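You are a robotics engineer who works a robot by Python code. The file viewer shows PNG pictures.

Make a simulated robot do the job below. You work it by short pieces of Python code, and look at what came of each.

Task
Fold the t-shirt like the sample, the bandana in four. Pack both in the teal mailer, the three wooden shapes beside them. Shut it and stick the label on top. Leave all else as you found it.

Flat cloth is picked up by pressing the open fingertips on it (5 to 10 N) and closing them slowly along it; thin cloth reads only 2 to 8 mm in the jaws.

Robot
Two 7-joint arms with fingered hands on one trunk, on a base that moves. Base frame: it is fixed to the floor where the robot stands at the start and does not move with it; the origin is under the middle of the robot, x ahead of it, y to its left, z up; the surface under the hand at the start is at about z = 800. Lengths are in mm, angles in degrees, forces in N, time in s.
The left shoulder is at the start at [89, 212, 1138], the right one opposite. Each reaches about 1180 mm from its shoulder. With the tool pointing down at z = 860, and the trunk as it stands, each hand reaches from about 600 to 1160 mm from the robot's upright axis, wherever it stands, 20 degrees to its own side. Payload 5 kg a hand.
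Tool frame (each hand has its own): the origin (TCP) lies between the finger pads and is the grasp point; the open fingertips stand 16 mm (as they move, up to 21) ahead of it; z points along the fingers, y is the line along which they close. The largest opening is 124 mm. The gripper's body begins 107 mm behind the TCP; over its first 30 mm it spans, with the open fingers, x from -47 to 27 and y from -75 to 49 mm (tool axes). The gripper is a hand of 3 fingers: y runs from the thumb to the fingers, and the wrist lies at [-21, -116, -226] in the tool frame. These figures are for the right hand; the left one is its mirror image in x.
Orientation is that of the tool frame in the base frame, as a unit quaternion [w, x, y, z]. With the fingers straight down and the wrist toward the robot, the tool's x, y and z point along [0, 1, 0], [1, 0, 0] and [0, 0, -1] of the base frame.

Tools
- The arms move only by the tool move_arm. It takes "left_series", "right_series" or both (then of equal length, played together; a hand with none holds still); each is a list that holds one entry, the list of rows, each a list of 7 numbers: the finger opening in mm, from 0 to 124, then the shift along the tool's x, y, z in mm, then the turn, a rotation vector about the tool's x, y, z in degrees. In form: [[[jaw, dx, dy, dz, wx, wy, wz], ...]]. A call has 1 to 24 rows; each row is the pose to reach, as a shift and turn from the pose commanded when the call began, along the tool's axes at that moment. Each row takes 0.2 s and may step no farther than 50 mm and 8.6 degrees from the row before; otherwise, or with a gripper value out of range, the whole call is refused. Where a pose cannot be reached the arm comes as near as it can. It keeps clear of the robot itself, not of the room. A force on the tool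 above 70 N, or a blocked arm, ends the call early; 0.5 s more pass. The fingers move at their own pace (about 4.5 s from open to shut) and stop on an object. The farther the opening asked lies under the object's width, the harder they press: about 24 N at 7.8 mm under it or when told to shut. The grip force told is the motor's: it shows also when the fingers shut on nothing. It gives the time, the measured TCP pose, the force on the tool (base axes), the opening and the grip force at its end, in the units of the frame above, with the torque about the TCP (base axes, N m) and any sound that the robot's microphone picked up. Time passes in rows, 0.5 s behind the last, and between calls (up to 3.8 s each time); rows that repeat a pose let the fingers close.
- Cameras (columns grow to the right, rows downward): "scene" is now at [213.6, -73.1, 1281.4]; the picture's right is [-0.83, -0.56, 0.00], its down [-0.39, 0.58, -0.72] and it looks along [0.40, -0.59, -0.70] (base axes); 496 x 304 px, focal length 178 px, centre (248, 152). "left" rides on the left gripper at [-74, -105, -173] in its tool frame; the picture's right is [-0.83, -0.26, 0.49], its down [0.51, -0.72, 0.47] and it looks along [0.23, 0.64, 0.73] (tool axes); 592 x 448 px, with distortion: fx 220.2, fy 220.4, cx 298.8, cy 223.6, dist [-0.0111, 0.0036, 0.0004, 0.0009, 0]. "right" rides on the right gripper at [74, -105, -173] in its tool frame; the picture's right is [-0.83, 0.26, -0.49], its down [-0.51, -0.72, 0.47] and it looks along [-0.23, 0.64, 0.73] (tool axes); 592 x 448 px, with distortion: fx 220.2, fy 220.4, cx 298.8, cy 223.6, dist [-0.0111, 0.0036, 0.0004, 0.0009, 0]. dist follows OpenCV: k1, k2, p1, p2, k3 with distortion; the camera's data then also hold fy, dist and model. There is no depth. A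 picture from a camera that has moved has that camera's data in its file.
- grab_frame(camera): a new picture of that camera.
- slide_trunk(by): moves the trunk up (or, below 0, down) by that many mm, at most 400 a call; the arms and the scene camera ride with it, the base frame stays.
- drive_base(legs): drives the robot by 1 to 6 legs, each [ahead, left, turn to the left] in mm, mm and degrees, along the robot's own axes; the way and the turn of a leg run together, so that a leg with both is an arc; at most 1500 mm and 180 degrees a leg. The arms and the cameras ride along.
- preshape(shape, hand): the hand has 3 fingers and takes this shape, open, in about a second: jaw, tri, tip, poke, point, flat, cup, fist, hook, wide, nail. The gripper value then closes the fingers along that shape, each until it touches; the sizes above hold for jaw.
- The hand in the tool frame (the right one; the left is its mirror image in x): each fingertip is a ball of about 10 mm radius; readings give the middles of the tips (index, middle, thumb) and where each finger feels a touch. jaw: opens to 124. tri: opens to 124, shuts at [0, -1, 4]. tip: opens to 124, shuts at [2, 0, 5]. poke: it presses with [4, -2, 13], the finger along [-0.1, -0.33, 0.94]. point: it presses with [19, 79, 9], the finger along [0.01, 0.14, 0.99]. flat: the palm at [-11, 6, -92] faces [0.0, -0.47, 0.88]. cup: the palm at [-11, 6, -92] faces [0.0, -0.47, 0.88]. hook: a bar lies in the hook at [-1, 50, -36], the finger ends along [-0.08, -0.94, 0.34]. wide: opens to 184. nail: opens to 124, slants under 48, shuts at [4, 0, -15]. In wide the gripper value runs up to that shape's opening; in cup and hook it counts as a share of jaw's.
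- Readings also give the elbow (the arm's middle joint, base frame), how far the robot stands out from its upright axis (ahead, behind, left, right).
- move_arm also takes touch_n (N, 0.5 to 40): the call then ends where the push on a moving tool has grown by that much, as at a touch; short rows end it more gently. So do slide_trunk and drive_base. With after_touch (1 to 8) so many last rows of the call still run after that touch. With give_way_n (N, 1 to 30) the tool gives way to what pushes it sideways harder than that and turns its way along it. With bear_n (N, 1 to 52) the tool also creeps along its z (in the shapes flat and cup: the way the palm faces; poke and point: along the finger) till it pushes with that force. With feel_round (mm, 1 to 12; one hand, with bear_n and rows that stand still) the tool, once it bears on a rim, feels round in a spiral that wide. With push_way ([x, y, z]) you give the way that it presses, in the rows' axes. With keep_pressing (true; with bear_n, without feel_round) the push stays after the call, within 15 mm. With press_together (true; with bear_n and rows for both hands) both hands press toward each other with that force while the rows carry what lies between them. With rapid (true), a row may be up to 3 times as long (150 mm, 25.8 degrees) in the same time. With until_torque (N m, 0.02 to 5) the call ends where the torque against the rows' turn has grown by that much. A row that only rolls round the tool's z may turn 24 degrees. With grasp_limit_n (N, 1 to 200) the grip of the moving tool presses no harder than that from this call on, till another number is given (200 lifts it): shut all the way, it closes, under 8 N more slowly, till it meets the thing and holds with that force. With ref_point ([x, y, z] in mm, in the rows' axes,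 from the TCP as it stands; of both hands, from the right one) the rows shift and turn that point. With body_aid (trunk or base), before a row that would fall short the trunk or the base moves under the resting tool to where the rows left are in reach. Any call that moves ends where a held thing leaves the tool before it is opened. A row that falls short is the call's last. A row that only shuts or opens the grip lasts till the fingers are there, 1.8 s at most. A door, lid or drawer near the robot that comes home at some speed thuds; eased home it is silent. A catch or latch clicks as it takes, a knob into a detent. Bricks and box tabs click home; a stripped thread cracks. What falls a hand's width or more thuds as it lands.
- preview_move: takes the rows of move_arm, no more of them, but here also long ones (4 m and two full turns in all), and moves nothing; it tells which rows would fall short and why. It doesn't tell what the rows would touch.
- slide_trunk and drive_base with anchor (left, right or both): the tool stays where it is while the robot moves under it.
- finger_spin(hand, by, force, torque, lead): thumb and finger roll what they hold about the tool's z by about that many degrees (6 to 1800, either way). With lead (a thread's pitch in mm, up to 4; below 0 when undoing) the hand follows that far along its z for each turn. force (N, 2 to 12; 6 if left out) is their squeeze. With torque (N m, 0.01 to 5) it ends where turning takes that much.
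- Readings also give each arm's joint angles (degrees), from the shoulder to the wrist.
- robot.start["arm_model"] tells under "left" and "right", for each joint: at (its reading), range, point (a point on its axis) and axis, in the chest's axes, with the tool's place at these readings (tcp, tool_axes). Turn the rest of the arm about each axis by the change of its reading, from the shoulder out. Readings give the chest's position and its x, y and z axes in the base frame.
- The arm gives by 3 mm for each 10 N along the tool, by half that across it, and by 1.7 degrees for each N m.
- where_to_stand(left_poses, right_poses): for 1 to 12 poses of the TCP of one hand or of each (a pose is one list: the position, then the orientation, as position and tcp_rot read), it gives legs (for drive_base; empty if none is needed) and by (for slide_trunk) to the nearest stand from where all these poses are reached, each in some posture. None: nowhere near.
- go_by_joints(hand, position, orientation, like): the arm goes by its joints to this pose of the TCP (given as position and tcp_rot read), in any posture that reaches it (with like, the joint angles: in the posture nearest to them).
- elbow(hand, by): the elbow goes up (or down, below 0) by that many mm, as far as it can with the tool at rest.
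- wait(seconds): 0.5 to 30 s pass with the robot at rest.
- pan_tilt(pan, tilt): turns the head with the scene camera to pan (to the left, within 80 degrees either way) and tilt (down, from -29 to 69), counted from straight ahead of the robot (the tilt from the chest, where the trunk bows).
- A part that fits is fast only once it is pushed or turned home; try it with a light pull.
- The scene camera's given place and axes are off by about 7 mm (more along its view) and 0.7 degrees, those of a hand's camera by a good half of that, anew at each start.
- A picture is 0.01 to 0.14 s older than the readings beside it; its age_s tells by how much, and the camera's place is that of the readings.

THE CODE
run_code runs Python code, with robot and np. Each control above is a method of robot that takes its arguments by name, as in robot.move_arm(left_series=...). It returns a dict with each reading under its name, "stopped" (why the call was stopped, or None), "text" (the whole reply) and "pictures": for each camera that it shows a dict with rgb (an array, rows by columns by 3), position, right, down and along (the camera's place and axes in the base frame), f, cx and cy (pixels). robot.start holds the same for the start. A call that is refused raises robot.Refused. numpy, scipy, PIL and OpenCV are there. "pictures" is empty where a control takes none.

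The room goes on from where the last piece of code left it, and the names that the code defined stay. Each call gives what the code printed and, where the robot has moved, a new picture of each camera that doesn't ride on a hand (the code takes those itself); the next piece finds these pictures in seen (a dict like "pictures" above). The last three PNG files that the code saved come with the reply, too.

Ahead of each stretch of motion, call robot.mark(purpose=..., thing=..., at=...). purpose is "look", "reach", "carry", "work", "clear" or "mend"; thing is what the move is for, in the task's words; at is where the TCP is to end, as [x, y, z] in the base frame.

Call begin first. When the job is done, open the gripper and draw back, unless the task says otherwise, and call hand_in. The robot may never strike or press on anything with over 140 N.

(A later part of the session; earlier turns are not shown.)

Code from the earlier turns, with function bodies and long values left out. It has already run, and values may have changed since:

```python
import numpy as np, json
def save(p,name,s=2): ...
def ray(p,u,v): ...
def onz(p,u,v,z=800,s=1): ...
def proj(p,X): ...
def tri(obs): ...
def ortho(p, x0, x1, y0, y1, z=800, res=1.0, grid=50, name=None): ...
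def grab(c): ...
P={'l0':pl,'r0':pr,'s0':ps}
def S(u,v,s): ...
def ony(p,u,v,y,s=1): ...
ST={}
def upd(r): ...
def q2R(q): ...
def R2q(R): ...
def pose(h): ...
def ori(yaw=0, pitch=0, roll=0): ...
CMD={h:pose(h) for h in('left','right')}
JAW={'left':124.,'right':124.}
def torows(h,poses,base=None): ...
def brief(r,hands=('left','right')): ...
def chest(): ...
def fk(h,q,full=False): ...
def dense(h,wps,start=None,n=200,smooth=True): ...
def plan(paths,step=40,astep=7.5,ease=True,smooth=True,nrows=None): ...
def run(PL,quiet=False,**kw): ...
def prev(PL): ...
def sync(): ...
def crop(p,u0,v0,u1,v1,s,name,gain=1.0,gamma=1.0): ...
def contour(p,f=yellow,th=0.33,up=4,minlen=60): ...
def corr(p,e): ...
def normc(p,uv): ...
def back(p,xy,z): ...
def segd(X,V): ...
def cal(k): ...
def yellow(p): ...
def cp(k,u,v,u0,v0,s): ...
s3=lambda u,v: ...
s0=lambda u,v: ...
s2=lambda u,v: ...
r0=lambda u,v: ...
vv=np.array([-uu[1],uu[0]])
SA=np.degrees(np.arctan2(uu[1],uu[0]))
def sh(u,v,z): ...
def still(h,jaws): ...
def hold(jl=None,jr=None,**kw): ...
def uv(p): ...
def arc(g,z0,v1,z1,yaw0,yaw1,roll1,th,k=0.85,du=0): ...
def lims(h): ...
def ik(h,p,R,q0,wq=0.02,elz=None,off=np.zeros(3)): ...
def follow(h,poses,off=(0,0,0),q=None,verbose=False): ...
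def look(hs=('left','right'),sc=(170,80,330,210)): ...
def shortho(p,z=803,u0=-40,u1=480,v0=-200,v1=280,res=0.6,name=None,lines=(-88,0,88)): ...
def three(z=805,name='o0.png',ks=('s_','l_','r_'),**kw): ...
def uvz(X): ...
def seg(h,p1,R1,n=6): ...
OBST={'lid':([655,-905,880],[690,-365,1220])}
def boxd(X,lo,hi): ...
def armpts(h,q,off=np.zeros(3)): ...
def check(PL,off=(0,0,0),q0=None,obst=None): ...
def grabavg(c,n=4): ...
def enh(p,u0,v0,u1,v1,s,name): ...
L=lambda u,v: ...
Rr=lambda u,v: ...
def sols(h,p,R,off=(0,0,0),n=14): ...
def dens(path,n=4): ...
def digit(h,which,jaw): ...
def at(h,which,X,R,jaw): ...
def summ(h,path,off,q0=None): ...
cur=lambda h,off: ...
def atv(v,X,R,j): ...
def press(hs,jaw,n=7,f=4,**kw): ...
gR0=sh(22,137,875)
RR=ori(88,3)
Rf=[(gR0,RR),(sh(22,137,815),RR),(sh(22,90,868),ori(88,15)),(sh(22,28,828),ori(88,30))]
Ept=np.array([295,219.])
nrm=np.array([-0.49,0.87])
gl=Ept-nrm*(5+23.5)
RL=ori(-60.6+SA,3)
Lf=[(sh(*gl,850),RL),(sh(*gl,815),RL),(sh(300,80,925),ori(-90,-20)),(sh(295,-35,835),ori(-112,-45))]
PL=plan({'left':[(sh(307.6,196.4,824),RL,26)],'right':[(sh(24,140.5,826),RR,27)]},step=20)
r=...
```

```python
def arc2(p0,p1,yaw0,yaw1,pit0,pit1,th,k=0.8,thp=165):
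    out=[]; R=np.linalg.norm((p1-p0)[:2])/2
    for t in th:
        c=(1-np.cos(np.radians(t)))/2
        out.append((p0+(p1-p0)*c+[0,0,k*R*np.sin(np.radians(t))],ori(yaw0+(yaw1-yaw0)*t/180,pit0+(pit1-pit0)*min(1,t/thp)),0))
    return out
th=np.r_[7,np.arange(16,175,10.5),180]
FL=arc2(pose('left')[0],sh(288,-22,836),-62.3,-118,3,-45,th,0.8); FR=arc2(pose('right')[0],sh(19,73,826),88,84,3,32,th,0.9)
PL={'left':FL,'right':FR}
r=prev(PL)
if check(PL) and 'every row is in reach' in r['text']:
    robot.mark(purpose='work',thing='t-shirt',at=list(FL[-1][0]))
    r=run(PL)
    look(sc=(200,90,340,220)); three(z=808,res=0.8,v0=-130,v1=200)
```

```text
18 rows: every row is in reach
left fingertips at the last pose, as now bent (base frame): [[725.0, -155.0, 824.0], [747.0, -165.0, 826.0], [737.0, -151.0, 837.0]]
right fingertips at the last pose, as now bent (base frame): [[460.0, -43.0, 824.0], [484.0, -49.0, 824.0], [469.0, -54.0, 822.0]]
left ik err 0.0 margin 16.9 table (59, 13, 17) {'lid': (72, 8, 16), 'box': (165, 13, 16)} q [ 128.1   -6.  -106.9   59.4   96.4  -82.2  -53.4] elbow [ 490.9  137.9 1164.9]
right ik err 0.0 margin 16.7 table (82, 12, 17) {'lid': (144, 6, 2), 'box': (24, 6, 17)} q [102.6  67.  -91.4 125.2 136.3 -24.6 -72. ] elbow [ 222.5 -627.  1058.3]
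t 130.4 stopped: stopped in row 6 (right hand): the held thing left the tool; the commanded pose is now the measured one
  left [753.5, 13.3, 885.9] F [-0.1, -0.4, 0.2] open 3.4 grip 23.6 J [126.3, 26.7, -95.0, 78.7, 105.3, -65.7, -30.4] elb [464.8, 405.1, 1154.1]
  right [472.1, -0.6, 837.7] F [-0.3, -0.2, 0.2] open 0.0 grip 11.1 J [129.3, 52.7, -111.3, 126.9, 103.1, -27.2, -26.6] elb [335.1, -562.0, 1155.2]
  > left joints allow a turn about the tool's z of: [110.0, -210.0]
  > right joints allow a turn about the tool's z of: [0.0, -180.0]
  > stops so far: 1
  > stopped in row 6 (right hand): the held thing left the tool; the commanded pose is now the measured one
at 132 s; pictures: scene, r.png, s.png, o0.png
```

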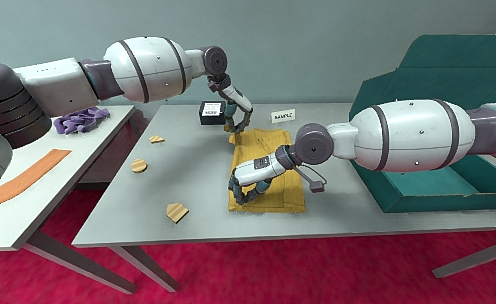

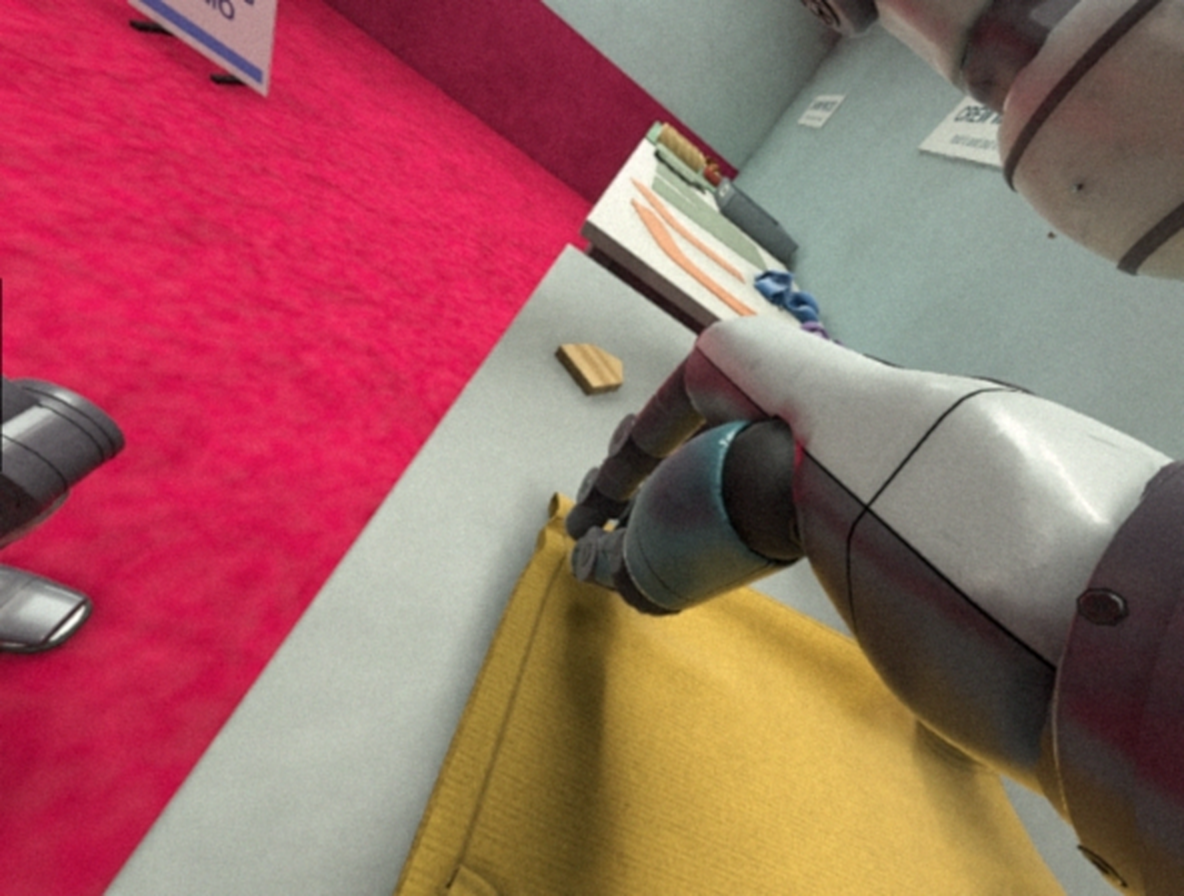

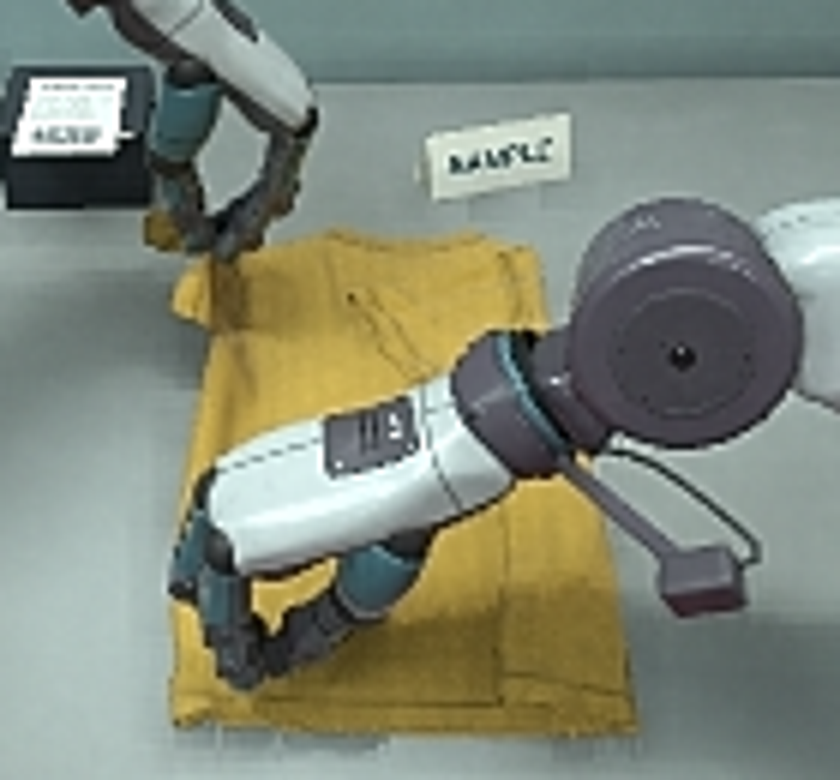

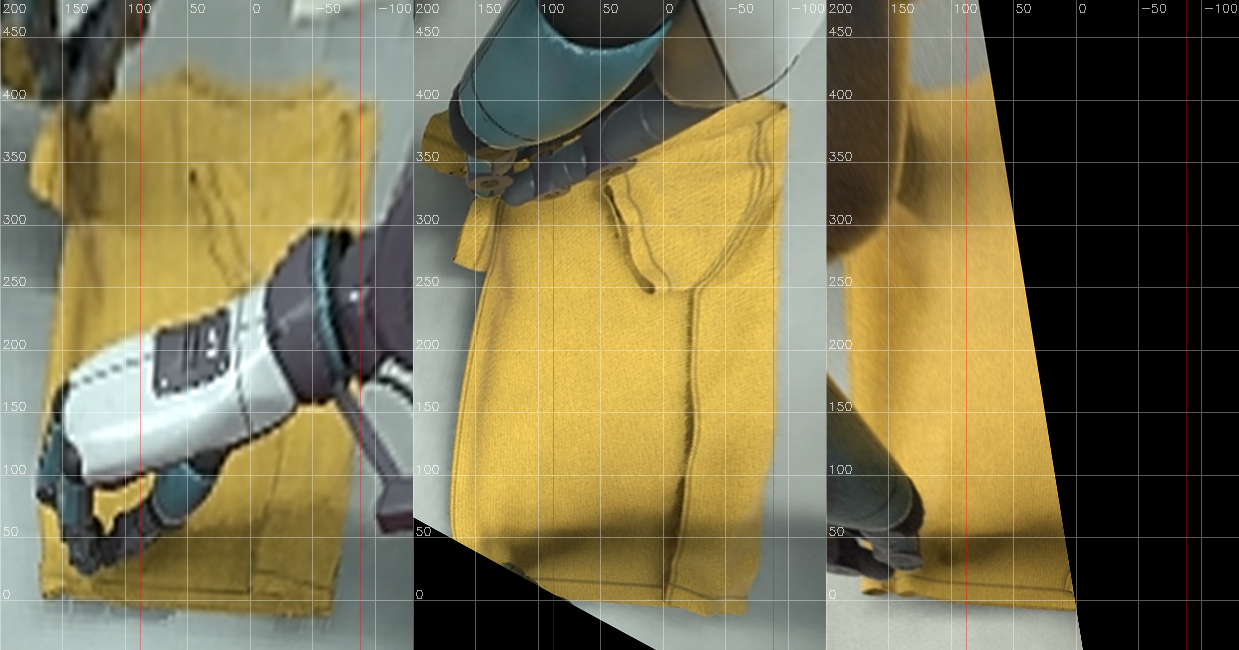

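```python
RR=ori(88,1.5)
robot.mark(purpose='mend',thing='t-shirt hem corner',at=list(sh(26,136,815)))
PL=plan({'right':[(sh(25,132,842),ori(88,6),38),(sh(26,135.5,838),RR,38),(sh(26,135.5,827),RR,38)]},step=20,nrows=9)
r=run(PL)
P['r_']=grab('right'); crop(P['r_'],190,190,370,380,5,'a.png',1.2)
r=press(['right'],38,8,7); print(r['right_torque'],r['right_fingertips'])
P['r_']=grab('right'); crop(P['r_'],190,190,370,380,5,'b.png',1.2)
```

```text
t 134.0 stopped: None
  right [476.1, 10.7, 827.0] F [0.1, 0.3, -0.1] open 34.4 grip 0.1 J [134.3, 44.9, -114.7, 125.0, 96.8, -33.8, -15.9] elb [377.0, -516.1, 1190.0]
  > right joints allow a turn about the tool's z of: [150.0, -180.0]
  > stops so far: 1
t 136.0 stopped: None
  right [476.8, 11.1, 816.4] F [-0.4, -0.1, 6.3] open 37.5 grip 0.1 J [133.3, 44.5, -115.0, 124.5, 95.4, -33.6, -15.5] elb [380.0, -513.1, 1184.0]
  > right joints allow a turn about the tool's z of: [150.0, -180.0]
  > stops so far: 1
[-0.21, 0.03, 0.0] [[8.0, 28.4, 5.0], [-15.7, 27.8, 4.7], [-0.5, -30.3, 3.7]]
at 136 s; pictures: scene, a.png, b.png
```

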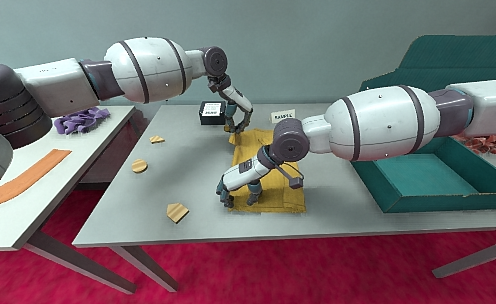

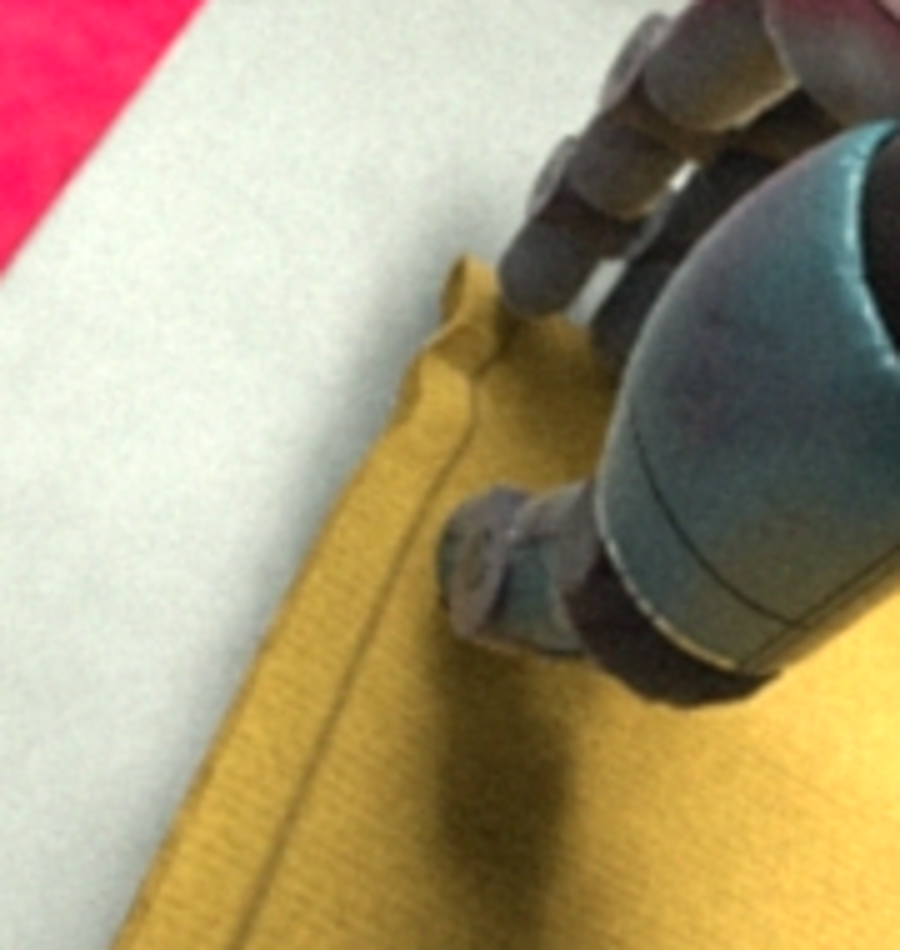

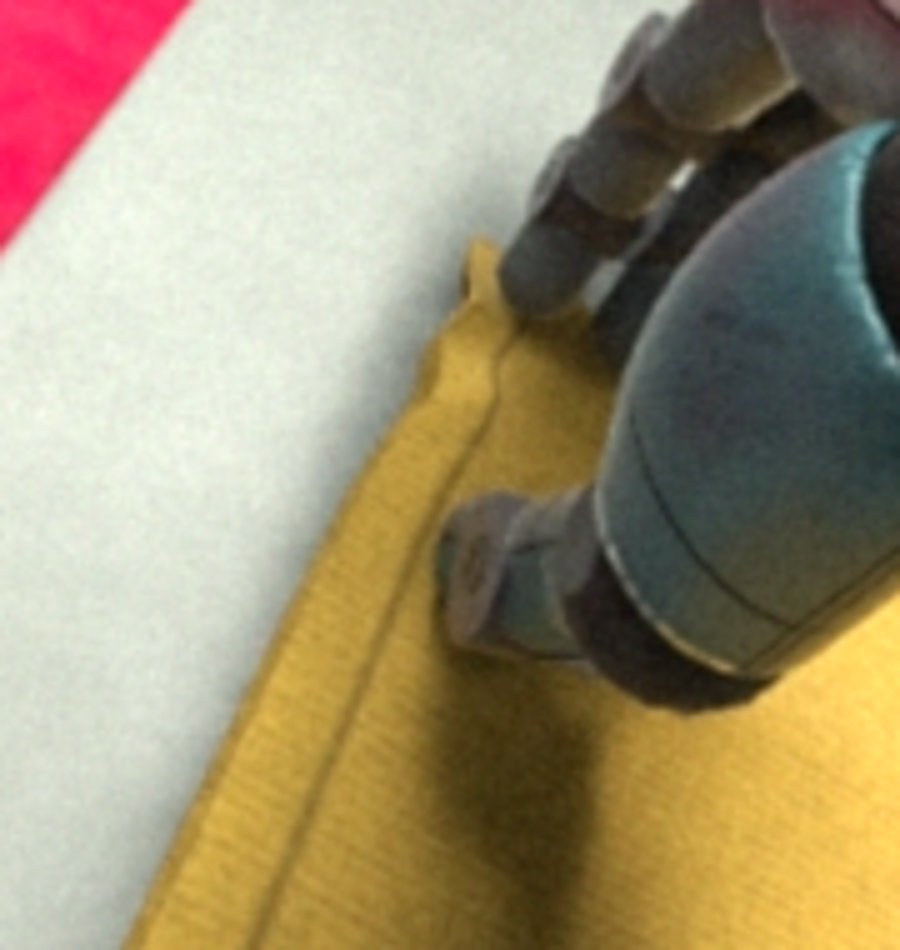

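```python
RR=ori(88,-1); p=pose('right')[0]
r=run({'right':[(p,RR,38)]*5},bear_n=8); print(r['right_torque'])
p=pose('right')[0]; ty=RR.apply([0,1,0]); ty[2]=0
rows=[(p-ty*0.36*(38-j),RR,j) for j in(34,30,26,22,18,14,10,6,2,0,0,0)]
r=run({'right':rows},bear_n=8); print(r['right_fingertips'],uv(pose('right')[0]))
look(('left','right'),sc=None); crop(P['r_'],190,190,370,380,5,'r.png',1.2); three(z=806,res=0.8,v0=-130,v1=200)
```

```text
t 137.5 stopped: None
  right [476.4, 11.8, 816.3] F [0.3, 0.0, 7.9] open 37.2 grip 0.0 J [134.0, 43.3, -115.3, 124.4, 94.6, -35.0, -13.6] elb [385.8, -506.2, 1189.8]
  > right joints allow a turn about the tool's z of: [150.0, -180.0]
  > stops so far: 1
[0.21, 0.06, 0.02]
t 140.2 stopped: None
  right [476.4, -1.6, 815.2] F [1.2, 2.0, 9.3] open 5.3 grip 23.8 J [134.0, 44.8, -115.2, 124.7, 95.2, -36.1, -15.2] elb [377.9, -515.1, 1188.0]
  > right joints allow a turn about the tool's z of: [150.0, -180.0]
  > stops so far: 1
[[9.8, 9.8, 4.1], [-14.8, 6.9, 2.2], [1.8, -6.4, 1.1]] [ 26.7 124. ]
at 140 s; pictures: scene, l.png, r.png, o0.png
```

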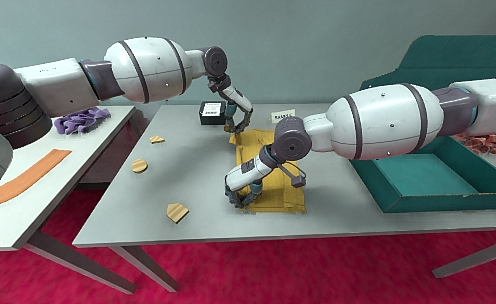

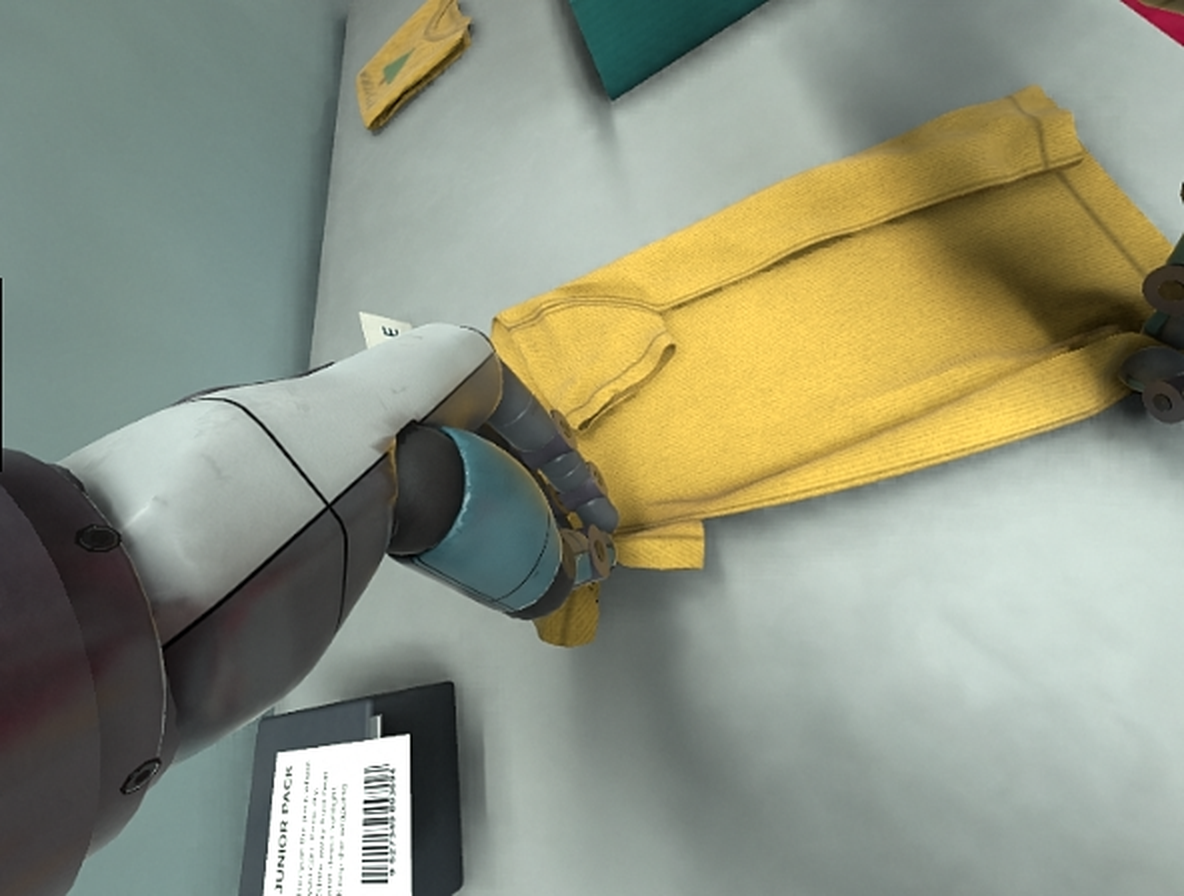

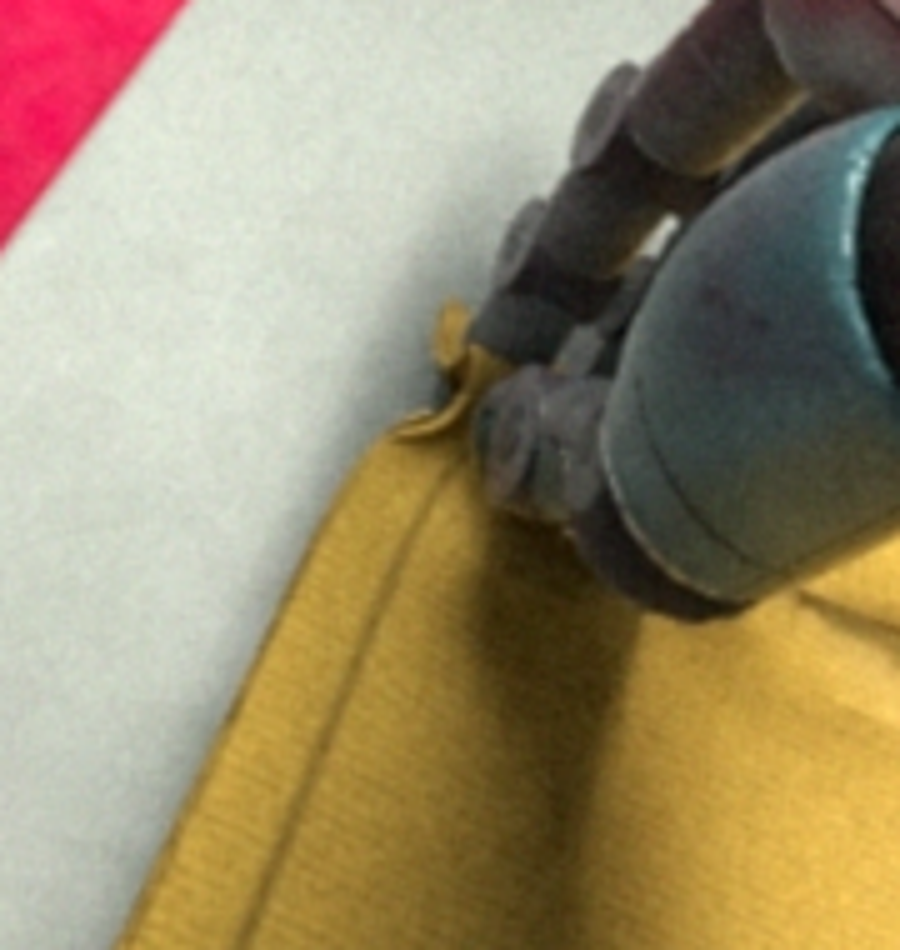

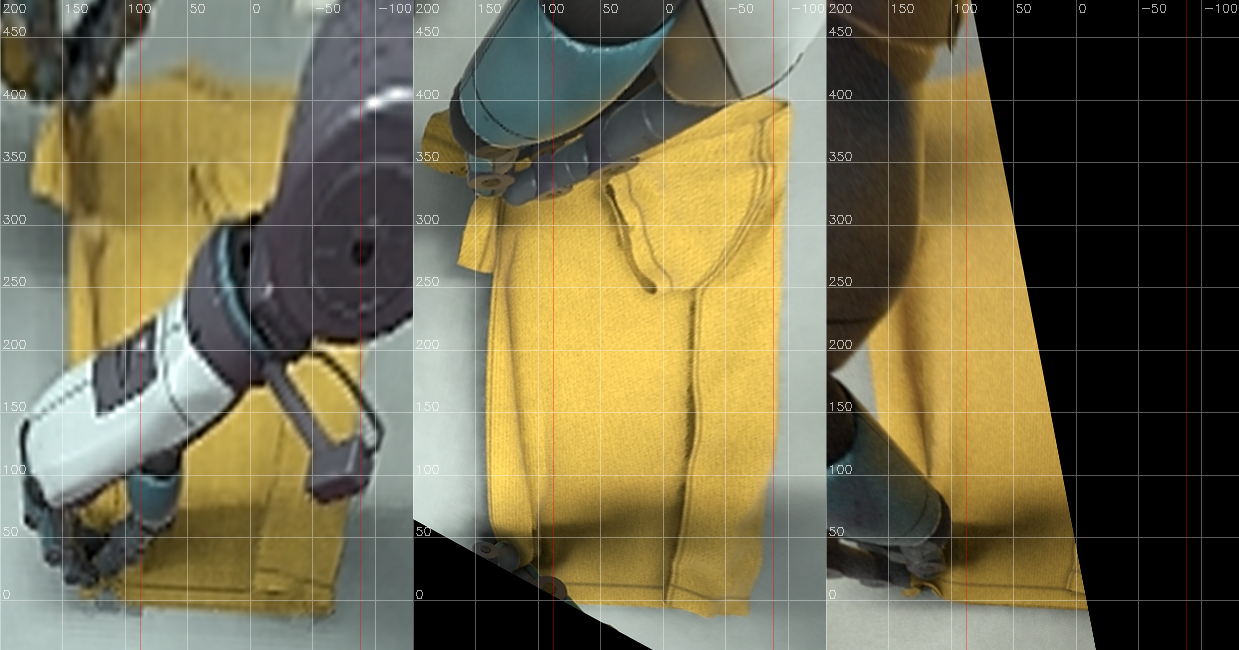

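```python
FL2=FL[5:]
n=len(FL2); thr=np.linspace(14,180,n)
FR2=arc2(pose('right')[0],sh(22,84,827),88,85,-1,30,thr,1.0)
PL={'left':FL2,'right':FR2}
r=prev(PL)
if check(PL) and 'every row is in reach' in r['text']:
    robot.mark(purpose='work',thing='t-shirt',at=list(FL[-1][0]))
    r=run(PL)
    look(sc=(200,90,340,220)); three(z=808,res=0.8,v0=-130,v1=200)
```

```text
13 rows: every row is in reach
left fingertips at the last pose, as now bent (base frame): [[724.0, -155.0, 826.0], [746.0, -164.0, 829.0], [736.0, -150.0, 840.0]]
right fingertips at the last pose, as now bent (base frame): [[461.0, -31.0, 825.0], [486.0, -36.0, 825.0], [468.0, -47.0, 820.0]]
left ik err 0.0 margin 17.0 table (59, 13, 12) {'lid': (72, 8, 11), 'box': (165, 13, 11)} q [ 128.    -5.9 -106.7   59.6   96.2  -82.3  -53.2] elbow [ 491.8  138.5 1164.3]
right ik err 0.0 margin 17.3 table (86, 13, 0) {'lid': (141, 6, 1), 'box': (35, 6, 12)} q [105.7  65.  -93.5 125.  131.8 -24.8 -66.5] elbow [ 240.5 -619.2 1063.9]
t 143.4 stopped: None
  left [734.1, -154.2, 835.9] F [0.0, -0.6, 0.5] open 3.4 grip 23.4 J [121.6, -4.5, -94.8, 59.6, 84.4, -89.6, -53.3] elb [495.1, 149.0, 1116.0]
  right [470.0, -41.8, 823.5] F [0.4, -0.3, 1.0] open 2.5 grip 23.9 J [106.3, 65.0, -94.3, 125.2, 131.1, -24.5, -65.8] elb [242.0, -619.0, 1064.0]
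  > left joints allow a turn about the tool's z of: [40.0, -100.0]
  > right joints allow a turn about the tool's z of: [20.0, -80.0]
  > stops so far: 1
at 144 s; pictures: scene, r.png, s.png, o0.png
```

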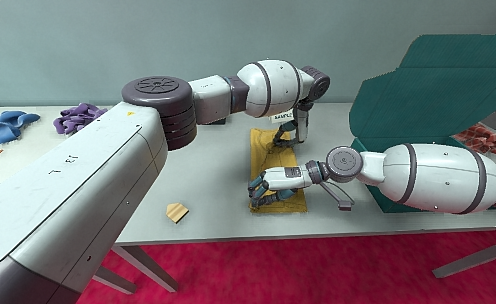

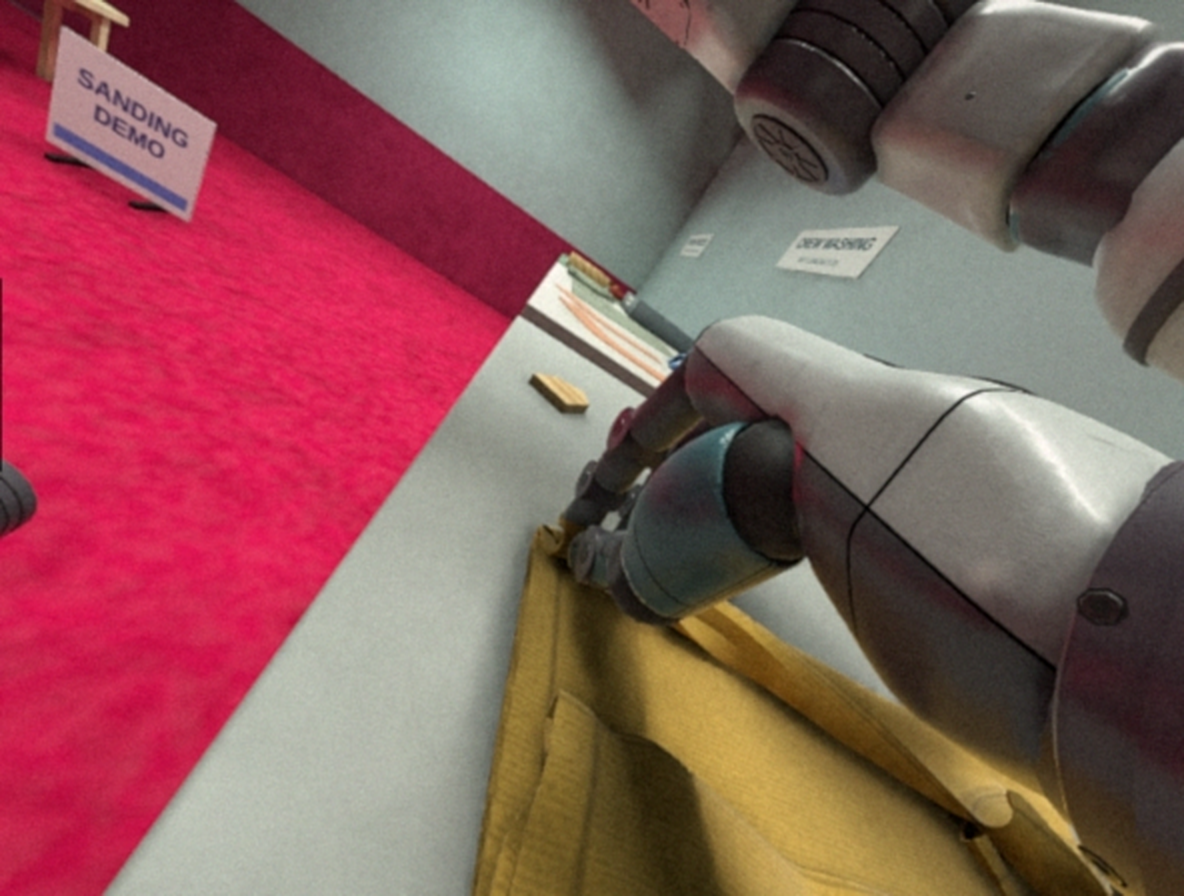

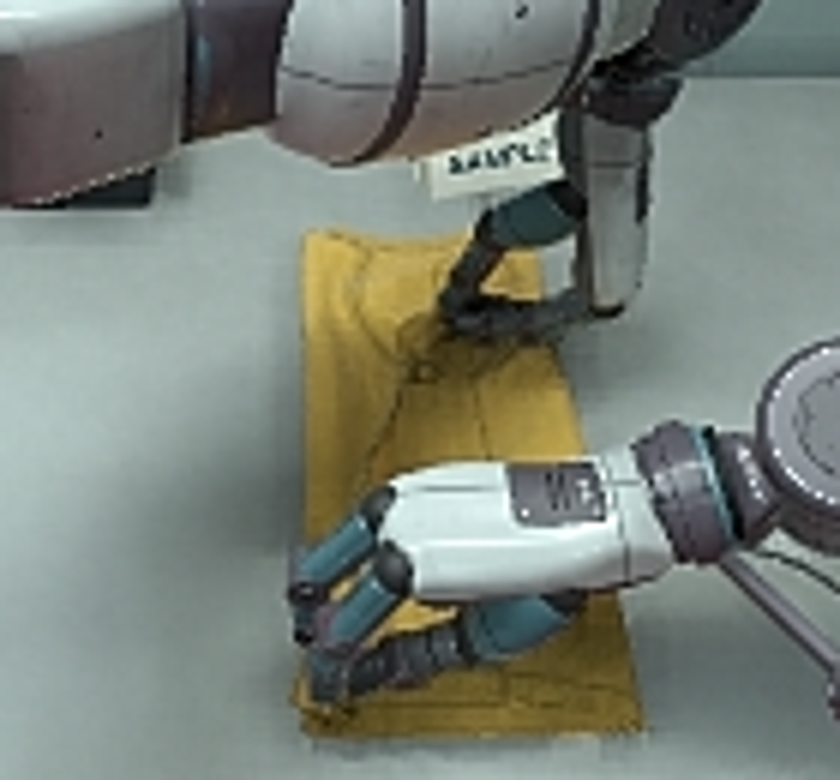

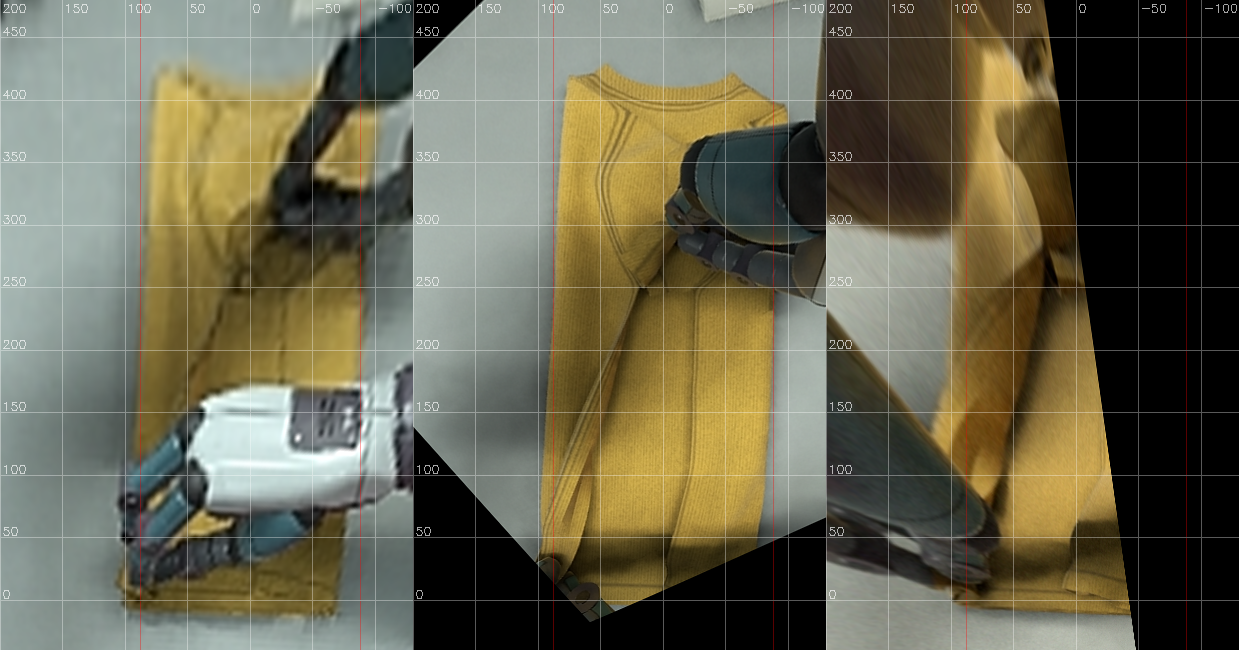

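```python
pr_,Rr_=pose('right'); f0=pr_+Rr_.apply(digit('right','fingers',0)); print(uvz(f0))
RS=[(0,27,6,0,1),(0,22,13,1,2),(0,16,20,3,2),(0,9,26,6,1),(0,2,32,8,0),(0,-5,36,9,-1.5),(0,-11,38,8,-2.5)]
rr=[at('right','fingers',np.r_[f0[:2]+vv*dv,823+dz],ori(86,pt),j) for _,pt,j,dv,dz in RS]
rr+=[at('right','fingers',sh(25,v,820.5),ori(86,-12),38) for v in(92,80,67,54,41,28,16)]
rr+=[at('right','fingers',sh(25,v,z),ori(86,-12),38) for v,z in((6,828),(-4,848),(-14,878))]
pl_,Rl_=pose('left'); g0=pl_+Rl_.apply(digit('left','fingers',0))
ll=[at('left','fingers',g0+[0,-d,dz],ori(-118,pt),j) for d,dz,pt,j in[(0,0,-45,6),(0,0,-45,12),(0,0,-45,18),(3,0,-45,24),(10,2,-44,26),(18,8,-40,26),(22,18,-34,26),(22,28,-28,26),(20,36,-22,26),(16,42,-16,26)]]
ll+=[ll[-1]]*(len(rr)-len(ll))
PL={'left':ll,'right':rr}
r=prev(PL)
if check(PL) and 'every row is in reach' in r['text']:
    robot.mark(purpose='clear',thing='t-shirt',at=list(rr[-1][0]))
    r=run(PL)
    look(sc=(200,90,340,220)); three(z=810,res=0.8,v0=-130,v1=200); save(P['l_'],'l.png')
```

```text
[ 25.8  93.9 824.1]
17 rows: every row is in reach
left fingertips at the last pose, as now bent (base frame): [[731.0, -159.0, 872.0], [753.0, -167.0, 874.0], [744.0, -150.0, 879.0]]
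right fingertips at the last pose, as now bent (base frame): [[455.0, -158.0, 879.0], [480.0, -162.0, 882.0], [462.0, -173.0, 886.0]]
left ik err 0.0 margin 18.4 table (61, 13, 0) {'lid': (75, 8, 0), 'box': (165, 13, 5)} q [117.8   3.5 -79.9  58.8  98.7 -85.8 -63.4] elbow [ 499.1  215.9 1093.5]
right ik err 0.0 margin 15.1 table (86, 13, 0) {'lid': (146, 6, 5), 'box': (43, 6, 0)} q [ 140.9   63.  -110.3  128.9  103.6  -58.4  -25.6] elbow [ 259.2 -611.4 1197.8]
t 148.3 stopped: None
  left [741.2, -154.9, 879.2] F [0.2, -0.5, 0.3] open 23.0 grip 0.1 J [117.7, 3.5, -80.0, 58.8, 98.9, -85.7, -63.3] elb [499.0, 216.1, 1095.2]
  right [464.6, -166.5, 884.8] F [0.0, -0.3, 0.2] open 36.4 grip 0.0 J [145.2, 61.9, -116.2, 128.8, 104.7, -55.7, -26.2] elb [260.1, -607.9, 1215.9]
  > left joints allow a turn about the tool's z of: [50.0, -220.0]
  > right joints allow a turn about the tool's z of: [60.0, -170.0]
  > stops so far: 1
at 148 s; pictures: scene, s.png, o0.png, l.png
```

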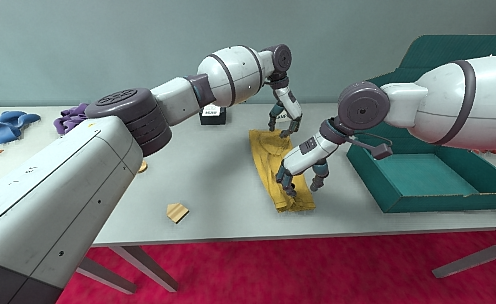

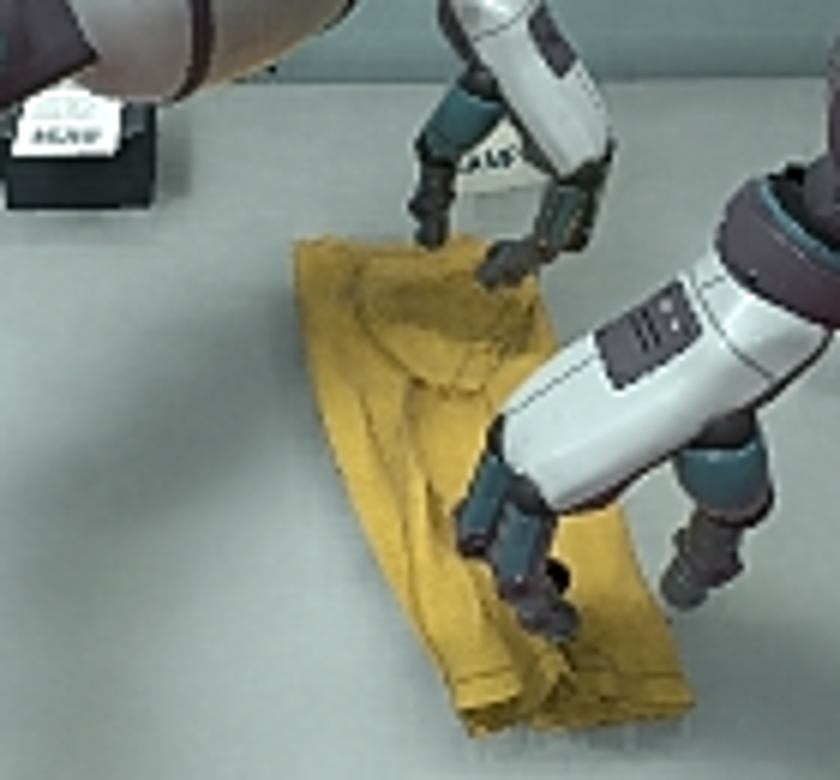

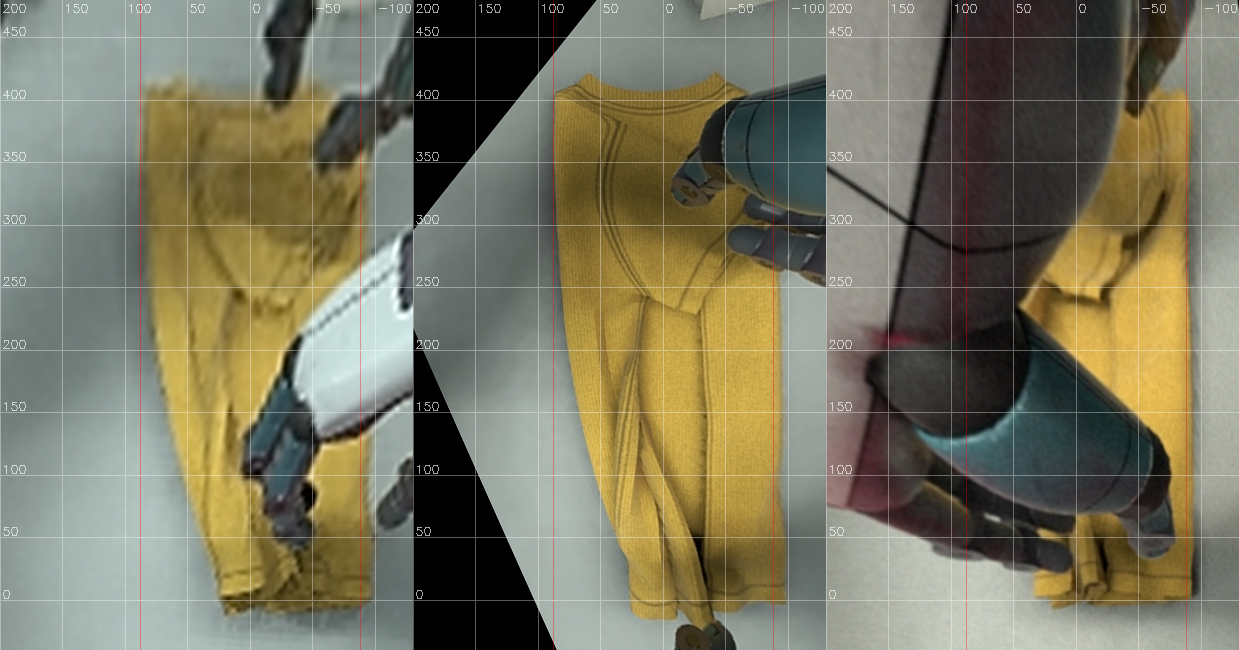

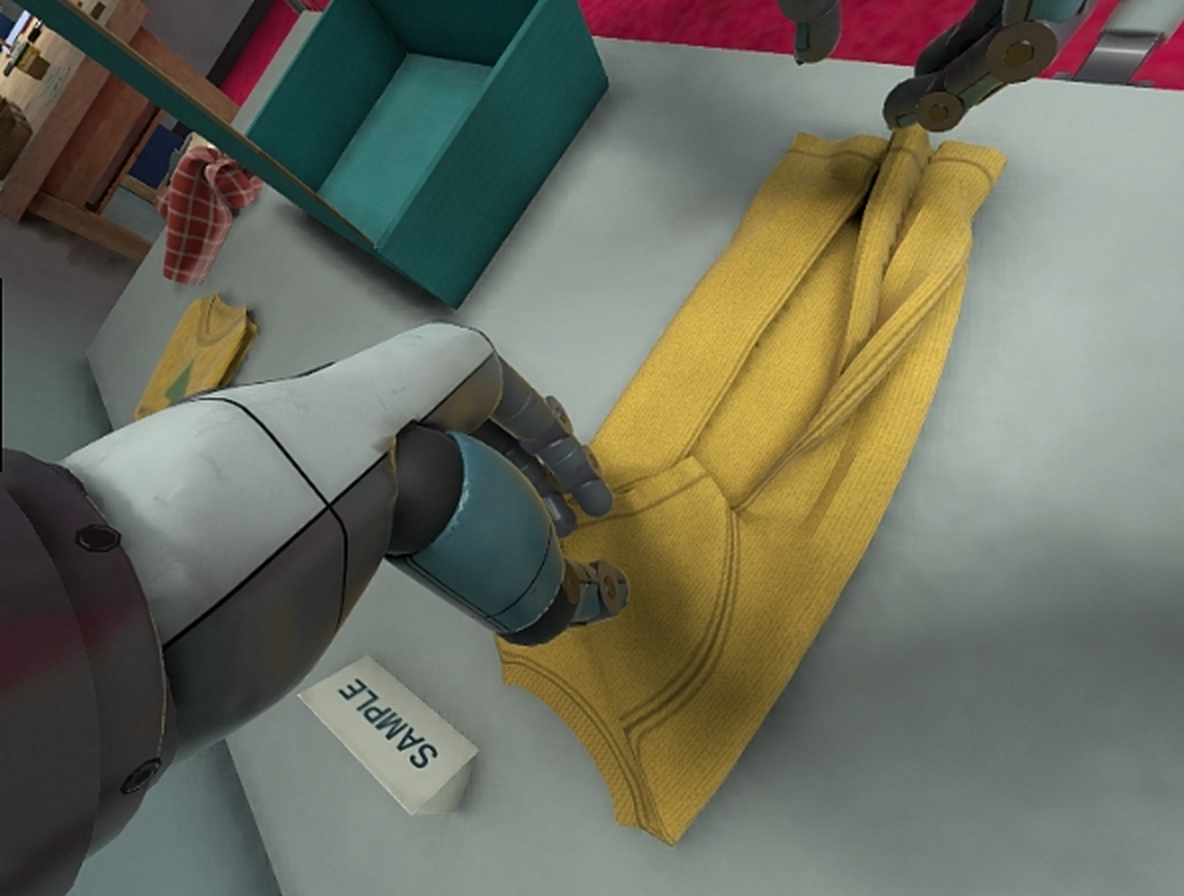

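```python
P['l6']=grabavg('left');P['r6']=grabavg('right');P['s6']=grabavg('scene')
enh(P['l6'],380,50,520,230,7,'a.png'); save(P['r6'],'r.png'); enh(P['s6'],262,180,322,220,18,'c.png')
```

```text
at 148 s; pictures: a.png, r.png, c.png
```

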